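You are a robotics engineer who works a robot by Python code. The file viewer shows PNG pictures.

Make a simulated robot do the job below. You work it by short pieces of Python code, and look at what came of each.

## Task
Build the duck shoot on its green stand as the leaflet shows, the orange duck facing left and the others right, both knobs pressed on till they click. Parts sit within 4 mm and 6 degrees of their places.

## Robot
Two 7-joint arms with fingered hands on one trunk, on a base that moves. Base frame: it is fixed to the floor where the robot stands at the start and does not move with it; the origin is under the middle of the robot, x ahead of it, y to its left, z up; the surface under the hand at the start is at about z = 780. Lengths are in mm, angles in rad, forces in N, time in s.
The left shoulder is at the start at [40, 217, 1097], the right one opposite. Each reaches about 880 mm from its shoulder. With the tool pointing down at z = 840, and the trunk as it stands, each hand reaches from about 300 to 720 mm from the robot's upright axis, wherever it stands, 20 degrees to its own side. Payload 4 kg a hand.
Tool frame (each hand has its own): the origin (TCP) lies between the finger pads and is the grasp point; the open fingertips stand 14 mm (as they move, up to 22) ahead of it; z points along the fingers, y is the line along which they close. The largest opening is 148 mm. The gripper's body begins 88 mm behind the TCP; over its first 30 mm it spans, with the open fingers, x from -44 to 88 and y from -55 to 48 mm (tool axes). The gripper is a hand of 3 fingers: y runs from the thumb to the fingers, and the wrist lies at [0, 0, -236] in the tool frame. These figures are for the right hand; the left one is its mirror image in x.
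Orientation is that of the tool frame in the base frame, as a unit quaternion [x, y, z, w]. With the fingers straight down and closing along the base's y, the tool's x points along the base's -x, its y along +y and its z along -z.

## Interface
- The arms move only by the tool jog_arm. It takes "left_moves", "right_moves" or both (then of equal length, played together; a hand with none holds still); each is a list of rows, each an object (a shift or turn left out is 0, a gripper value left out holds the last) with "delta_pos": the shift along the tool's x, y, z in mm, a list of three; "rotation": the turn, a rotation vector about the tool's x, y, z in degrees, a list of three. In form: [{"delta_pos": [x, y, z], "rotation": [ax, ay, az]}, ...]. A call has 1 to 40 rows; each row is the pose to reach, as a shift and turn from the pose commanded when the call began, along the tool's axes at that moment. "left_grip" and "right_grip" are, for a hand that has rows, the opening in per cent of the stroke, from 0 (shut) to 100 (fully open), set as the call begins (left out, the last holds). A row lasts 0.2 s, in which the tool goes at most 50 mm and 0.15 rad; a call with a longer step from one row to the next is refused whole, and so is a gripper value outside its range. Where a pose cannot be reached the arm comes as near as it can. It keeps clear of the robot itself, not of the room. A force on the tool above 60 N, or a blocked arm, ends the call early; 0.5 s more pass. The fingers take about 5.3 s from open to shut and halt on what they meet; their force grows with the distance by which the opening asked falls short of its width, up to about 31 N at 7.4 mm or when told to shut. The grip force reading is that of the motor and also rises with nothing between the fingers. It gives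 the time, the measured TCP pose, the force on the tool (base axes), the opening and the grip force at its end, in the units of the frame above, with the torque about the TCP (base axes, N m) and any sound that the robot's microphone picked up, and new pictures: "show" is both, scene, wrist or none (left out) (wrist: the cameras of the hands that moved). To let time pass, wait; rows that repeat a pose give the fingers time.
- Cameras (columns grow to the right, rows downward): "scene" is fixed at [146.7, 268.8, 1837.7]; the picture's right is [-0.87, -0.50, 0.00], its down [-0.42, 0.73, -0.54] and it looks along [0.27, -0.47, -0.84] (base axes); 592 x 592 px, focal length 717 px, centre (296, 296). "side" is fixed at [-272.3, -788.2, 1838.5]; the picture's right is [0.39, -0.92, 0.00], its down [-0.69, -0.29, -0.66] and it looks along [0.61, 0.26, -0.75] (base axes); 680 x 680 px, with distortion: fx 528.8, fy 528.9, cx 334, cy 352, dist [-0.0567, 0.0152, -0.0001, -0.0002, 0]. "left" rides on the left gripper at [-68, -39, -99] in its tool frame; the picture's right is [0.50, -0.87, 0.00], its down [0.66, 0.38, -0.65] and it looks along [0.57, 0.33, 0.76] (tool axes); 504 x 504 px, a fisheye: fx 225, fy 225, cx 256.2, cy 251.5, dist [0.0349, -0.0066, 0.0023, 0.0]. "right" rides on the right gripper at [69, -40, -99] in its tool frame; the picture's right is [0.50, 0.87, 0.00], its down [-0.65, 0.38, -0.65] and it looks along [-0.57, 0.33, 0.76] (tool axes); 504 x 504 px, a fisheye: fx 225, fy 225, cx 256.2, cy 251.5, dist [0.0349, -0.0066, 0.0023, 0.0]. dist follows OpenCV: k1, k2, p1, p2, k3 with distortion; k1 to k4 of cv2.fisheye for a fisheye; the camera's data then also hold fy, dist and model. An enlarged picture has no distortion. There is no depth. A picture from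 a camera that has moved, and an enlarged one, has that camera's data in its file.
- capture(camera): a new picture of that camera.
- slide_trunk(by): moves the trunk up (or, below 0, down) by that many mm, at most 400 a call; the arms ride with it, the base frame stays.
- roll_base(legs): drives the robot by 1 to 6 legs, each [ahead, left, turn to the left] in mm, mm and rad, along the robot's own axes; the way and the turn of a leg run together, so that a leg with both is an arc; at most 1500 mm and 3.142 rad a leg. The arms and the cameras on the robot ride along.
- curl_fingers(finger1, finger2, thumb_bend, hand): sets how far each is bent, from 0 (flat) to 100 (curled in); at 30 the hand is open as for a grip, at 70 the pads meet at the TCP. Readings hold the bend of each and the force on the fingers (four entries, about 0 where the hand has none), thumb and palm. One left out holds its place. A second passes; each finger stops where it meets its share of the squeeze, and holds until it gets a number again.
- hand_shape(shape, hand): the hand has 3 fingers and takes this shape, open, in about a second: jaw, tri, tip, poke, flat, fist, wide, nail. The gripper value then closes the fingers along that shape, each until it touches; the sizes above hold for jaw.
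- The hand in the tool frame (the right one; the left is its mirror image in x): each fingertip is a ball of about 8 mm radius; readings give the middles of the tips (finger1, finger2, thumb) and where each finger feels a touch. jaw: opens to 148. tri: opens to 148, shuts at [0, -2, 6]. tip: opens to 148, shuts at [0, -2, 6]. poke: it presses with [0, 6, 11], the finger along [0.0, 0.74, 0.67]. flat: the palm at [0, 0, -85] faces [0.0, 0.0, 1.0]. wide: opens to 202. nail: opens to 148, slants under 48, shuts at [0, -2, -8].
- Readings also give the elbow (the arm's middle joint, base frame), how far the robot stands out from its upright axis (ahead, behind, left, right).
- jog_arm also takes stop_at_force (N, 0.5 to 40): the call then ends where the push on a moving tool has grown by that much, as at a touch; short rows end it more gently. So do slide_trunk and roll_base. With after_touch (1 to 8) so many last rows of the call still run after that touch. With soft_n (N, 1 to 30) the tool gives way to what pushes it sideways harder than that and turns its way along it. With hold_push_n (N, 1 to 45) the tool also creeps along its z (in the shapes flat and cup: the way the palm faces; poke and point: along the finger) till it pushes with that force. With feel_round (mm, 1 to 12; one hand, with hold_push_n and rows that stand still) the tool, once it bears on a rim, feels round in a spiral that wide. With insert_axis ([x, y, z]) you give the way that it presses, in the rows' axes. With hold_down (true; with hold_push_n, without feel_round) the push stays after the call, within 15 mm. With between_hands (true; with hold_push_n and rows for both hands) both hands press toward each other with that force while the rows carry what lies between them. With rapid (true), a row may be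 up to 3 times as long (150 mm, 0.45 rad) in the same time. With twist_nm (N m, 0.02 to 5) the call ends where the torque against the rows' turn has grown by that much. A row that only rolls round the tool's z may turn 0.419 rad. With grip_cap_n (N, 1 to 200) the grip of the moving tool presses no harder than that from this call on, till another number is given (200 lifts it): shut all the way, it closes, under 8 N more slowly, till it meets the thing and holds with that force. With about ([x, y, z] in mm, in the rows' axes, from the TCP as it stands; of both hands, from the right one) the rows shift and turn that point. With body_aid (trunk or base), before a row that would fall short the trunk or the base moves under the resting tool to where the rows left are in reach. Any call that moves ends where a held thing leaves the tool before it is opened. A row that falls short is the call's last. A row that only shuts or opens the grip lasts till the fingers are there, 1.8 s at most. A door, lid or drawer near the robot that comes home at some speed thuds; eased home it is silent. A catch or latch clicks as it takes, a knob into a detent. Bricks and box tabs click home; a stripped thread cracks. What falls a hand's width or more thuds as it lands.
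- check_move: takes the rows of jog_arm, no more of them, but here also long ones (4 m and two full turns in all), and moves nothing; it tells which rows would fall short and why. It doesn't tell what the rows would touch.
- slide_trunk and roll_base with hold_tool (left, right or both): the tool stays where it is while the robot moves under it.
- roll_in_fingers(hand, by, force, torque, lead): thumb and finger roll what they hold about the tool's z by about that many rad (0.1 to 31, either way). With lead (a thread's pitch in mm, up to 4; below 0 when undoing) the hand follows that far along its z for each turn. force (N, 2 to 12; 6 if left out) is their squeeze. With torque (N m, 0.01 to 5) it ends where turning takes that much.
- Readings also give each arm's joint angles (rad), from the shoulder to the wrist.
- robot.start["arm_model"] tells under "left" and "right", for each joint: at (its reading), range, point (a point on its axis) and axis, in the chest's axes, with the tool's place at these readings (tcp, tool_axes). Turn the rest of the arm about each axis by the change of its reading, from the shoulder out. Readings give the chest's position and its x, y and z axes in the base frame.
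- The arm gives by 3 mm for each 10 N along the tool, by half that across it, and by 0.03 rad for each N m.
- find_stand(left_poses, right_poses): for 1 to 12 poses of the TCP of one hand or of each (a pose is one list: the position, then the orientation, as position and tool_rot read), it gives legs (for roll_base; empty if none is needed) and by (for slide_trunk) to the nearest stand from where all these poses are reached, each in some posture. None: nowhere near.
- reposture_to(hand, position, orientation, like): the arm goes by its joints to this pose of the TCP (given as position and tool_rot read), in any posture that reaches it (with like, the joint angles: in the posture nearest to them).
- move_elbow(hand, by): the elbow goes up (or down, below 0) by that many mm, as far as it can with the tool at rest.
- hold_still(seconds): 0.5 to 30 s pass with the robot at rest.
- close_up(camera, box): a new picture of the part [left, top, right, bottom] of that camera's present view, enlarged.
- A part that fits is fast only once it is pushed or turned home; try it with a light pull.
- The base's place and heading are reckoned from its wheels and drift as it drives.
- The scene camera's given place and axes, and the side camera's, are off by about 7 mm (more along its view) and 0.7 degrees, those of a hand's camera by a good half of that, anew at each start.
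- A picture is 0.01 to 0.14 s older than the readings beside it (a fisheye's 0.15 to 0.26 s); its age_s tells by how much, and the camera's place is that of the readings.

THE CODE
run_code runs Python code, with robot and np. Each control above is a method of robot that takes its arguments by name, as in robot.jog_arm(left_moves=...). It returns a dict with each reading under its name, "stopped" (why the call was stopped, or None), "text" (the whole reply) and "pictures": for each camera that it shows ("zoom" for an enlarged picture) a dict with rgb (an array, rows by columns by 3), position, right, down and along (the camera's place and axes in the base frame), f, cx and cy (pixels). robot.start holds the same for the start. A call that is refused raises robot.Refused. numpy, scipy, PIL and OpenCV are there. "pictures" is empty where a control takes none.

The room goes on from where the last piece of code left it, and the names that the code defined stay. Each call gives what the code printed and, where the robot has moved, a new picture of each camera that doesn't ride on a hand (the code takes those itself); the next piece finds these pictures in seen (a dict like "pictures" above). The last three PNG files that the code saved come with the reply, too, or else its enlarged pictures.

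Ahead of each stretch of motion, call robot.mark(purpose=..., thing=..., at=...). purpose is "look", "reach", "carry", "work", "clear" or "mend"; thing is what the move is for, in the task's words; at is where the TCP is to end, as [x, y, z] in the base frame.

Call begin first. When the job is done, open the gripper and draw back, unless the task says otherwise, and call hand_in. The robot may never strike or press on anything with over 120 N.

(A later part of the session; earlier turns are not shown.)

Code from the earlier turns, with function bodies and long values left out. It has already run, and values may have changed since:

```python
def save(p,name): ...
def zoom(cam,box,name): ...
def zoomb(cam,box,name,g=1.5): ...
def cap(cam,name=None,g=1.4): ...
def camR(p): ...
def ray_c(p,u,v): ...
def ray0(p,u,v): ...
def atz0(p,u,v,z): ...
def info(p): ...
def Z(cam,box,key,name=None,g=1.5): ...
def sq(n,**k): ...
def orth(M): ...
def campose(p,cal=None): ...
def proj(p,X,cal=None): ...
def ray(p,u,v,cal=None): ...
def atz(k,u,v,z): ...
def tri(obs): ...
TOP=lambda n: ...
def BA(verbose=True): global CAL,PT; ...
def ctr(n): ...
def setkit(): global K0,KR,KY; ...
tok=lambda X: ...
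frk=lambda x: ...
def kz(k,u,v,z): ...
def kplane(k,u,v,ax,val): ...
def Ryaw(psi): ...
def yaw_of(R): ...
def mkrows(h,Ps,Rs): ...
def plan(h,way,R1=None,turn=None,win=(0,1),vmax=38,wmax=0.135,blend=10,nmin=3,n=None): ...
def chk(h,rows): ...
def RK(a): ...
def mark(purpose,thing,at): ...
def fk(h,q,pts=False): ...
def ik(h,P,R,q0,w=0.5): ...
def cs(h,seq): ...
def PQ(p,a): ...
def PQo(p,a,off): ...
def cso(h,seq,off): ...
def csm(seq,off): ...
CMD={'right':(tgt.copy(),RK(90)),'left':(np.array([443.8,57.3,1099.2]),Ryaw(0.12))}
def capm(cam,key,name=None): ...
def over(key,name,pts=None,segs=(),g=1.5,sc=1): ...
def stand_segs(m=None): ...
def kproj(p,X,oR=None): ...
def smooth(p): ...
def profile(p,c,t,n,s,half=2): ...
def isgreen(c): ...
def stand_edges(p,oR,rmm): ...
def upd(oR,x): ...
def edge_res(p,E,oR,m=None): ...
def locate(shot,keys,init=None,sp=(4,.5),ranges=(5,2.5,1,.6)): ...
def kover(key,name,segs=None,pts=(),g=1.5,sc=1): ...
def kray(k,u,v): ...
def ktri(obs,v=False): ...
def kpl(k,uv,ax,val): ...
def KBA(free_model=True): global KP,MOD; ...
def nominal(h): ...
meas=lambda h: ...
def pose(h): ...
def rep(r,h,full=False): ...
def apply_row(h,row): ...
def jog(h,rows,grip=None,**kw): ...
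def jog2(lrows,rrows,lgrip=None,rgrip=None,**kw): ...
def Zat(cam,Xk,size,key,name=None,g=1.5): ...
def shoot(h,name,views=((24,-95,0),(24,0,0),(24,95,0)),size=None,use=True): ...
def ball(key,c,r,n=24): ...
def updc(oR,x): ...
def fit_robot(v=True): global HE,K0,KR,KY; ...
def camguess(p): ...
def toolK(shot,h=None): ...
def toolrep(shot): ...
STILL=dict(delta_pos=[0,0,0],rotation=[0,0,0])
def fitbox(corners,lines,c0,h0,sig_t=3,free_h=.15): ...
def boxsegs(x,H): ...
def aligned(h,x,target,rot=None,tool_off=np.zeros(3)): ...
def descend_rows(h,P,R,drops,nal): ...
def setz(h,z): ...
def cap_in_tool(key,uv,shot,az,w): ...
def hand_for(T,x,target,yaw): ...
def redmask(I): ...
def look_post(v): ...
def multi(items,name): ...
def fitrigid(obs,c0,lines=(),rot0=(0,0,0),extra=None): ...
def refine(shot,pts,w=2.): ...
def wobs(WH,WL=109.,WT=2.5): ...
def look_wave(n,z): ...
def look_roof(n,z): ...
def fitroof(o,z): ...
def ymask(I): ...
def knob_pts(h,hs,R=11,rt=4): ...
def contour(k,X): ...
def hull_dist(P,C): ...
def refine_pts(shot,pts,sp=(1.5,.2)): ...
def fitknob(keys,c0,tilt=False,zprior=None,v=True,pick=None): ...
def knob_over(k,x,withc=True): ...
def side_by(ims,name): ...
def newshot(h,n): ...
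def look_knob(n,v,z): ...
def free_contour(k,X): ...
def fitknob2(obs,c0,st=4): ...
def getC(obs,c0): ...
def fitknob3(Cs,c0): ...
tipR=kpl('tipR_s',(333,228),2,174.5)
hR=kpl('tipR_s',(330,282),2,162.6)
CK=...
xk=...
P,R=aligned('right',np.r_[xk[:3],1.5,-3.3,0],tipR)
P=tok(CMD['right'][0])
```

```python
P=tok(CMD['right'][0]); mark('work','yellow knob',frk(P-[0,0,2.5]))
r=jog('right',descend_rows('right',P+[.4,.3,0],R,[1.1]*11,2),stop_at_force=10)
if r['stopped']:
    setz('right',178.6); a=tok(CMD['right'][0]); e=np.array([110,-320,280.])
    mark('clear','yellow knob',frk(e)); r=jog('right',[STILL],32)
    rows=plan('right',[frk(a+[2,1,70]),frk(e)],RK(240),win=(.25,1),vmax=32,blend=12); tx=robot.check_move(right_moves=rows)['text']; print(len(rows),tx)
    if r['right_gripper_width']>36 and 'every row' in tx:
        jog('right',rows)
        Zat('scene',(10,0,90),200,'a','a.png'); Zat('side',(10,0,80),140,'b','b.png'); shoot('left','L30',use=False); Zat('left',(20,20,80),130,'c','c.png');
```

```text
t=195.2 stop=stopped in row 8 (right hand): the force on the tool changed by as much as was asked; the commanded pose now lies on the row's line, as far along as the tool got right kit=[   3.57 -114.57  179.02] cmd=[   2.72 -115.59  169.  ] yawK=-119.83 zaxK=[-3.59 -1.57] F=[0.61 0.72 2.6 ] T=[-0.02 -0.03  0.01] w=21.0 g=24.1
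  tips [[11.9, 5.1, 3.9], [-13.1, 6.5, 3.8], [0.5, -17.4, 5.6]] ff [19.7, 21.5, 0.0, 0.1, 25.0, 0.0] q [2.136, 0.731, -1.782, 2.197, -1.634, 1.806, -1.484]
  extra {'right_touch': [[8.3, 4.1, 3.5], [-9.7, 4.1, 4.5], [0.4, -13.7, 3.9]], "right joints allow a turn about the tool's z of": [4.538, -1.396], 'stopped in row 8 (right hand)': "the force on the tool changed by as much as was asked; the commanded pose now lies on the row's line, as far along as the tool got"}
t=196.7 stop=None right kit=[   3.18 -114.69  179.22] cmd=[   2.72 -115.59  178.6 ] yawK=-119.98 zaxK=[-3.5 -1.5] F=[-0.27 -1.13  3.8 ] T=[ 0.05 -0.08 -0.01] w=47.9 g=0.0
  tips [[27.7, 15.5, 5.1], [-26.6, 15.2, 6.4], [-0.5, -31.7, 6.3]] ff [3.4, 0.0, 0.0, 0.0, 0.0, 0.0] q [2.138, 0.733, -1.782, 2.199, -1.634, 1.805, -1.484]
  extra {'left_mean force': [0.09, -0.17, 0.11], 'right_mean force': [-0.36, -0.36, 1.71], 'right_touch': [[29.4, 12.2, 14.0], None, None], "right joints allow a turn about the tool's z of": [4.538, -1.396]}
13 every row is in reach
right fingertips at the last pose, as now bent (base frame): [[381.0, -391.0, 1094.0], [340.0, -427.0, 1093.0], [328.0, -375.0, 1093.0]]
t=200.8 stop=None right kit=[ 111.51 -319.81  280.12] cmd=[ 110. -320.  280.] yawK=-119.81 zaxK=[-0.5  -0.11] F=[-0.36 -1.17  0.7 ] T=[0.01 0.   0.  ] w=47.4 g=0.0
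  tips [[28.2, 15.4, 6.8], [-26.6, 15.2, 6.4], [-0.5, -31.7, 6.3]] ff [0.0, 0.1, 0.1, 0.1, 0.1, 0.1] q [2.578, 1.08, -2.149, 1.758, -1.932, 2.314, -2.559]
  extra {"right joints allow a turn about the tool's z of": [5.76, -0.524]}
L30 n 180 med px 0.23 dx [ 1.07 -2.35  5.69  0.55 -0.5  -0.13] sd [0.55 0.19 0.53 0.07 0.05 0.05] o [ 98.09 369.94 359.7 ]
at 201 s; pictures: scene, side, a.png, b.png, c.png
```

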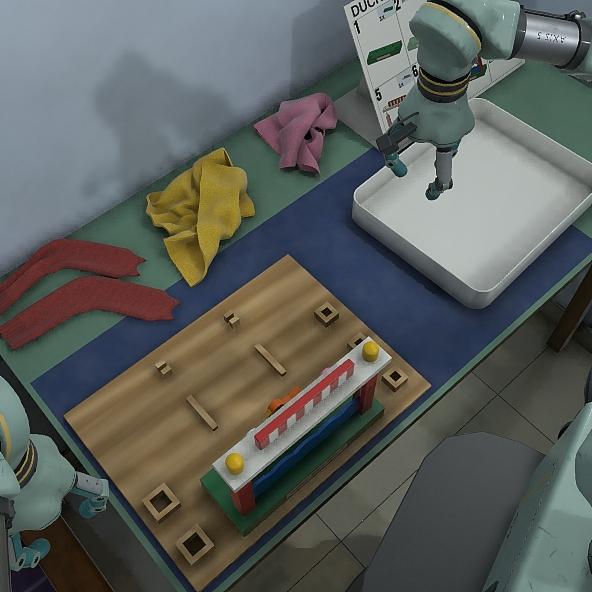

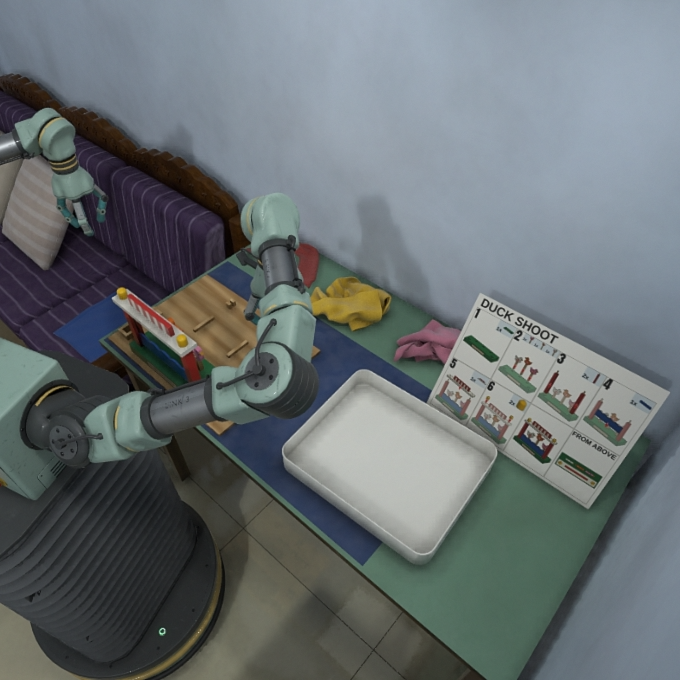

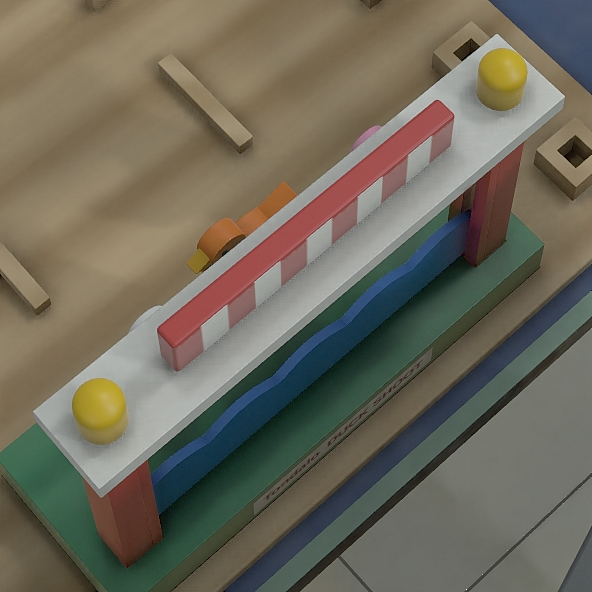

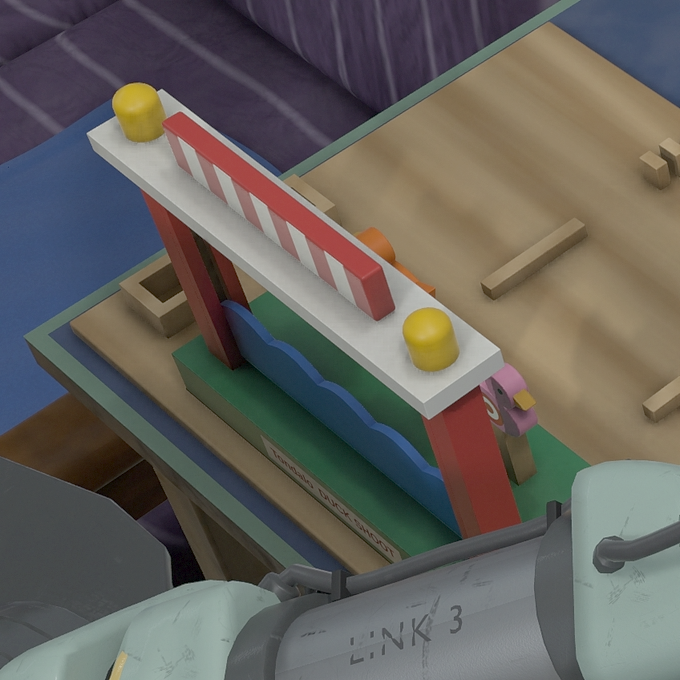

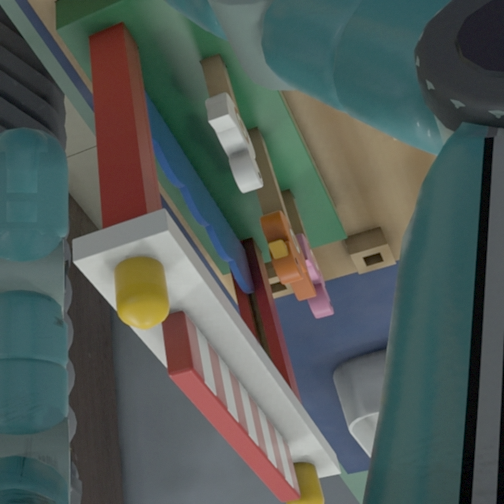

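```python
xf=fitroof(dict(a=dict(bl=(33,412),fl=(100,489),br=(497,34),fr=(565,97)),b=dict(fl=(86,134),fr=(422,405),br=(500,349),bl=(162,89))),163)
for v in(115,-115):
    Zat('scene',(0,v,175),100,'ks'); Zat('side',(0,v,175),100,'kd'); fitknob(['ks','kd'],[0,v,163],tilt=True)
Zat('side',(0,0,25),80,'b'); Zat('scene',(0,0,25),150,'a')
segs=[((-2.5,-104,5),(-2.5,104,5))]+stand_segs()[:4]; pts=[(-2.5,v,42) for v in(-65.2,-21.7,21.7,65.2)]
kover('b','b.png',segs,pts); kover('a','a.png',segs,pts)
```

```text
origin [ -0.56  -0.42 162.72] rot [ 0.   -0.4  -0.05] sd [0.18 0.19 0.3  0.13 0.7  0.07] res [-0.14 -0.46 -0.69  0.99  0.25 -0.35  0.8   0.29 -0.03 -0.03  0.85 -0.76  0.1   0.64 -0.3   0.02]
hole mouths [ -0.38 114.58 150.72] [  -0.58 -115.42  150.72]
knob base [  3.99 112.84 164.64  -8.39 -15.93] inl 0.63
knob base [   0.69 -120.34  165.24  -18.63   -5.71] inl 0.5
at 201 s; pictures: b.png, a.png
```

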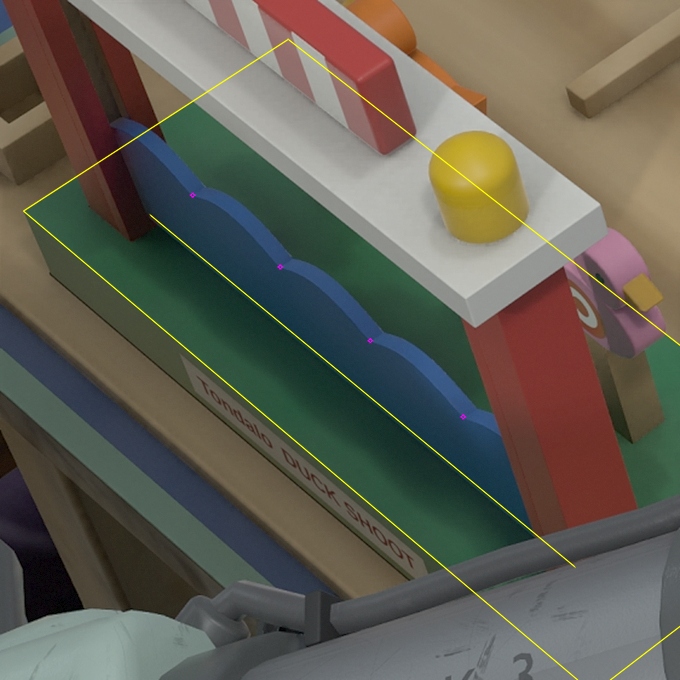

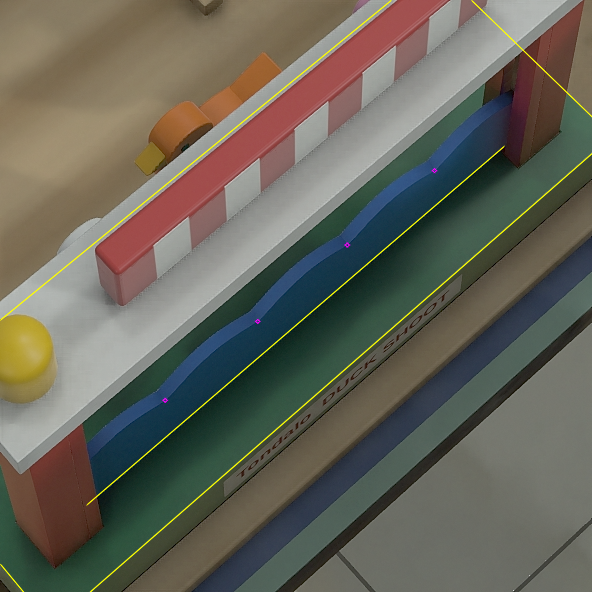

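```python
KS=knob_pts(23.2,17,11,5.3)
for v,n in((115,'a.png'),(-115,'b.png')):
    Zat('scene',(0,v,175),50,'ks'); Zat('side',(0,v,175),45,'kd'); side_by([knob_over(k,np.array([0,v,162.7,0,0.]),False) for k in('ks','kd')],n)
```

```text
at 201 s; pictures: a.png, b.png
```

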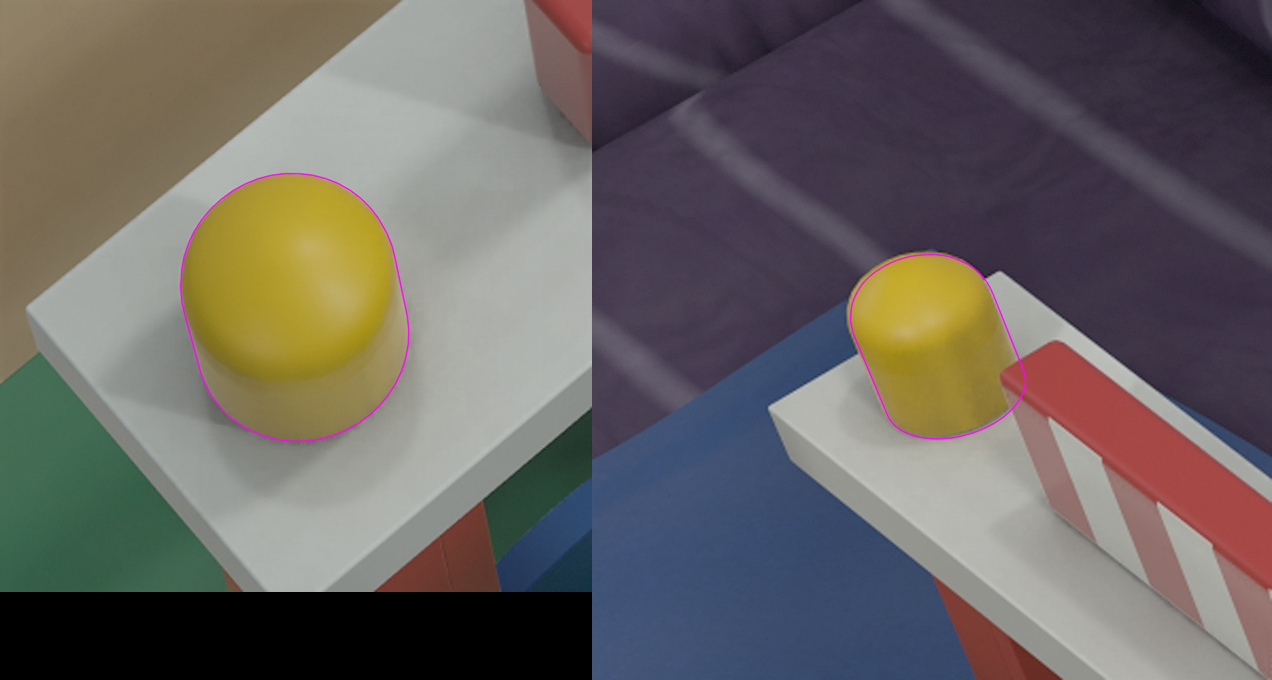

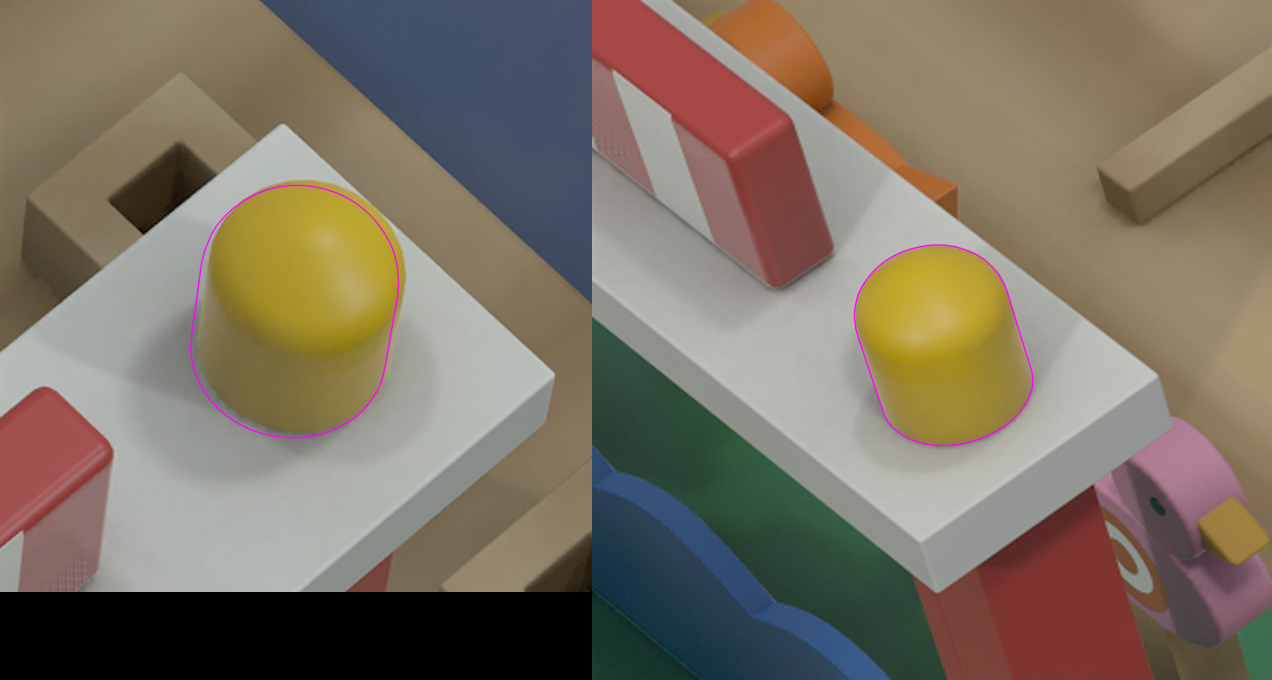

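Request:
hand_in()

```text
Handed in.
```

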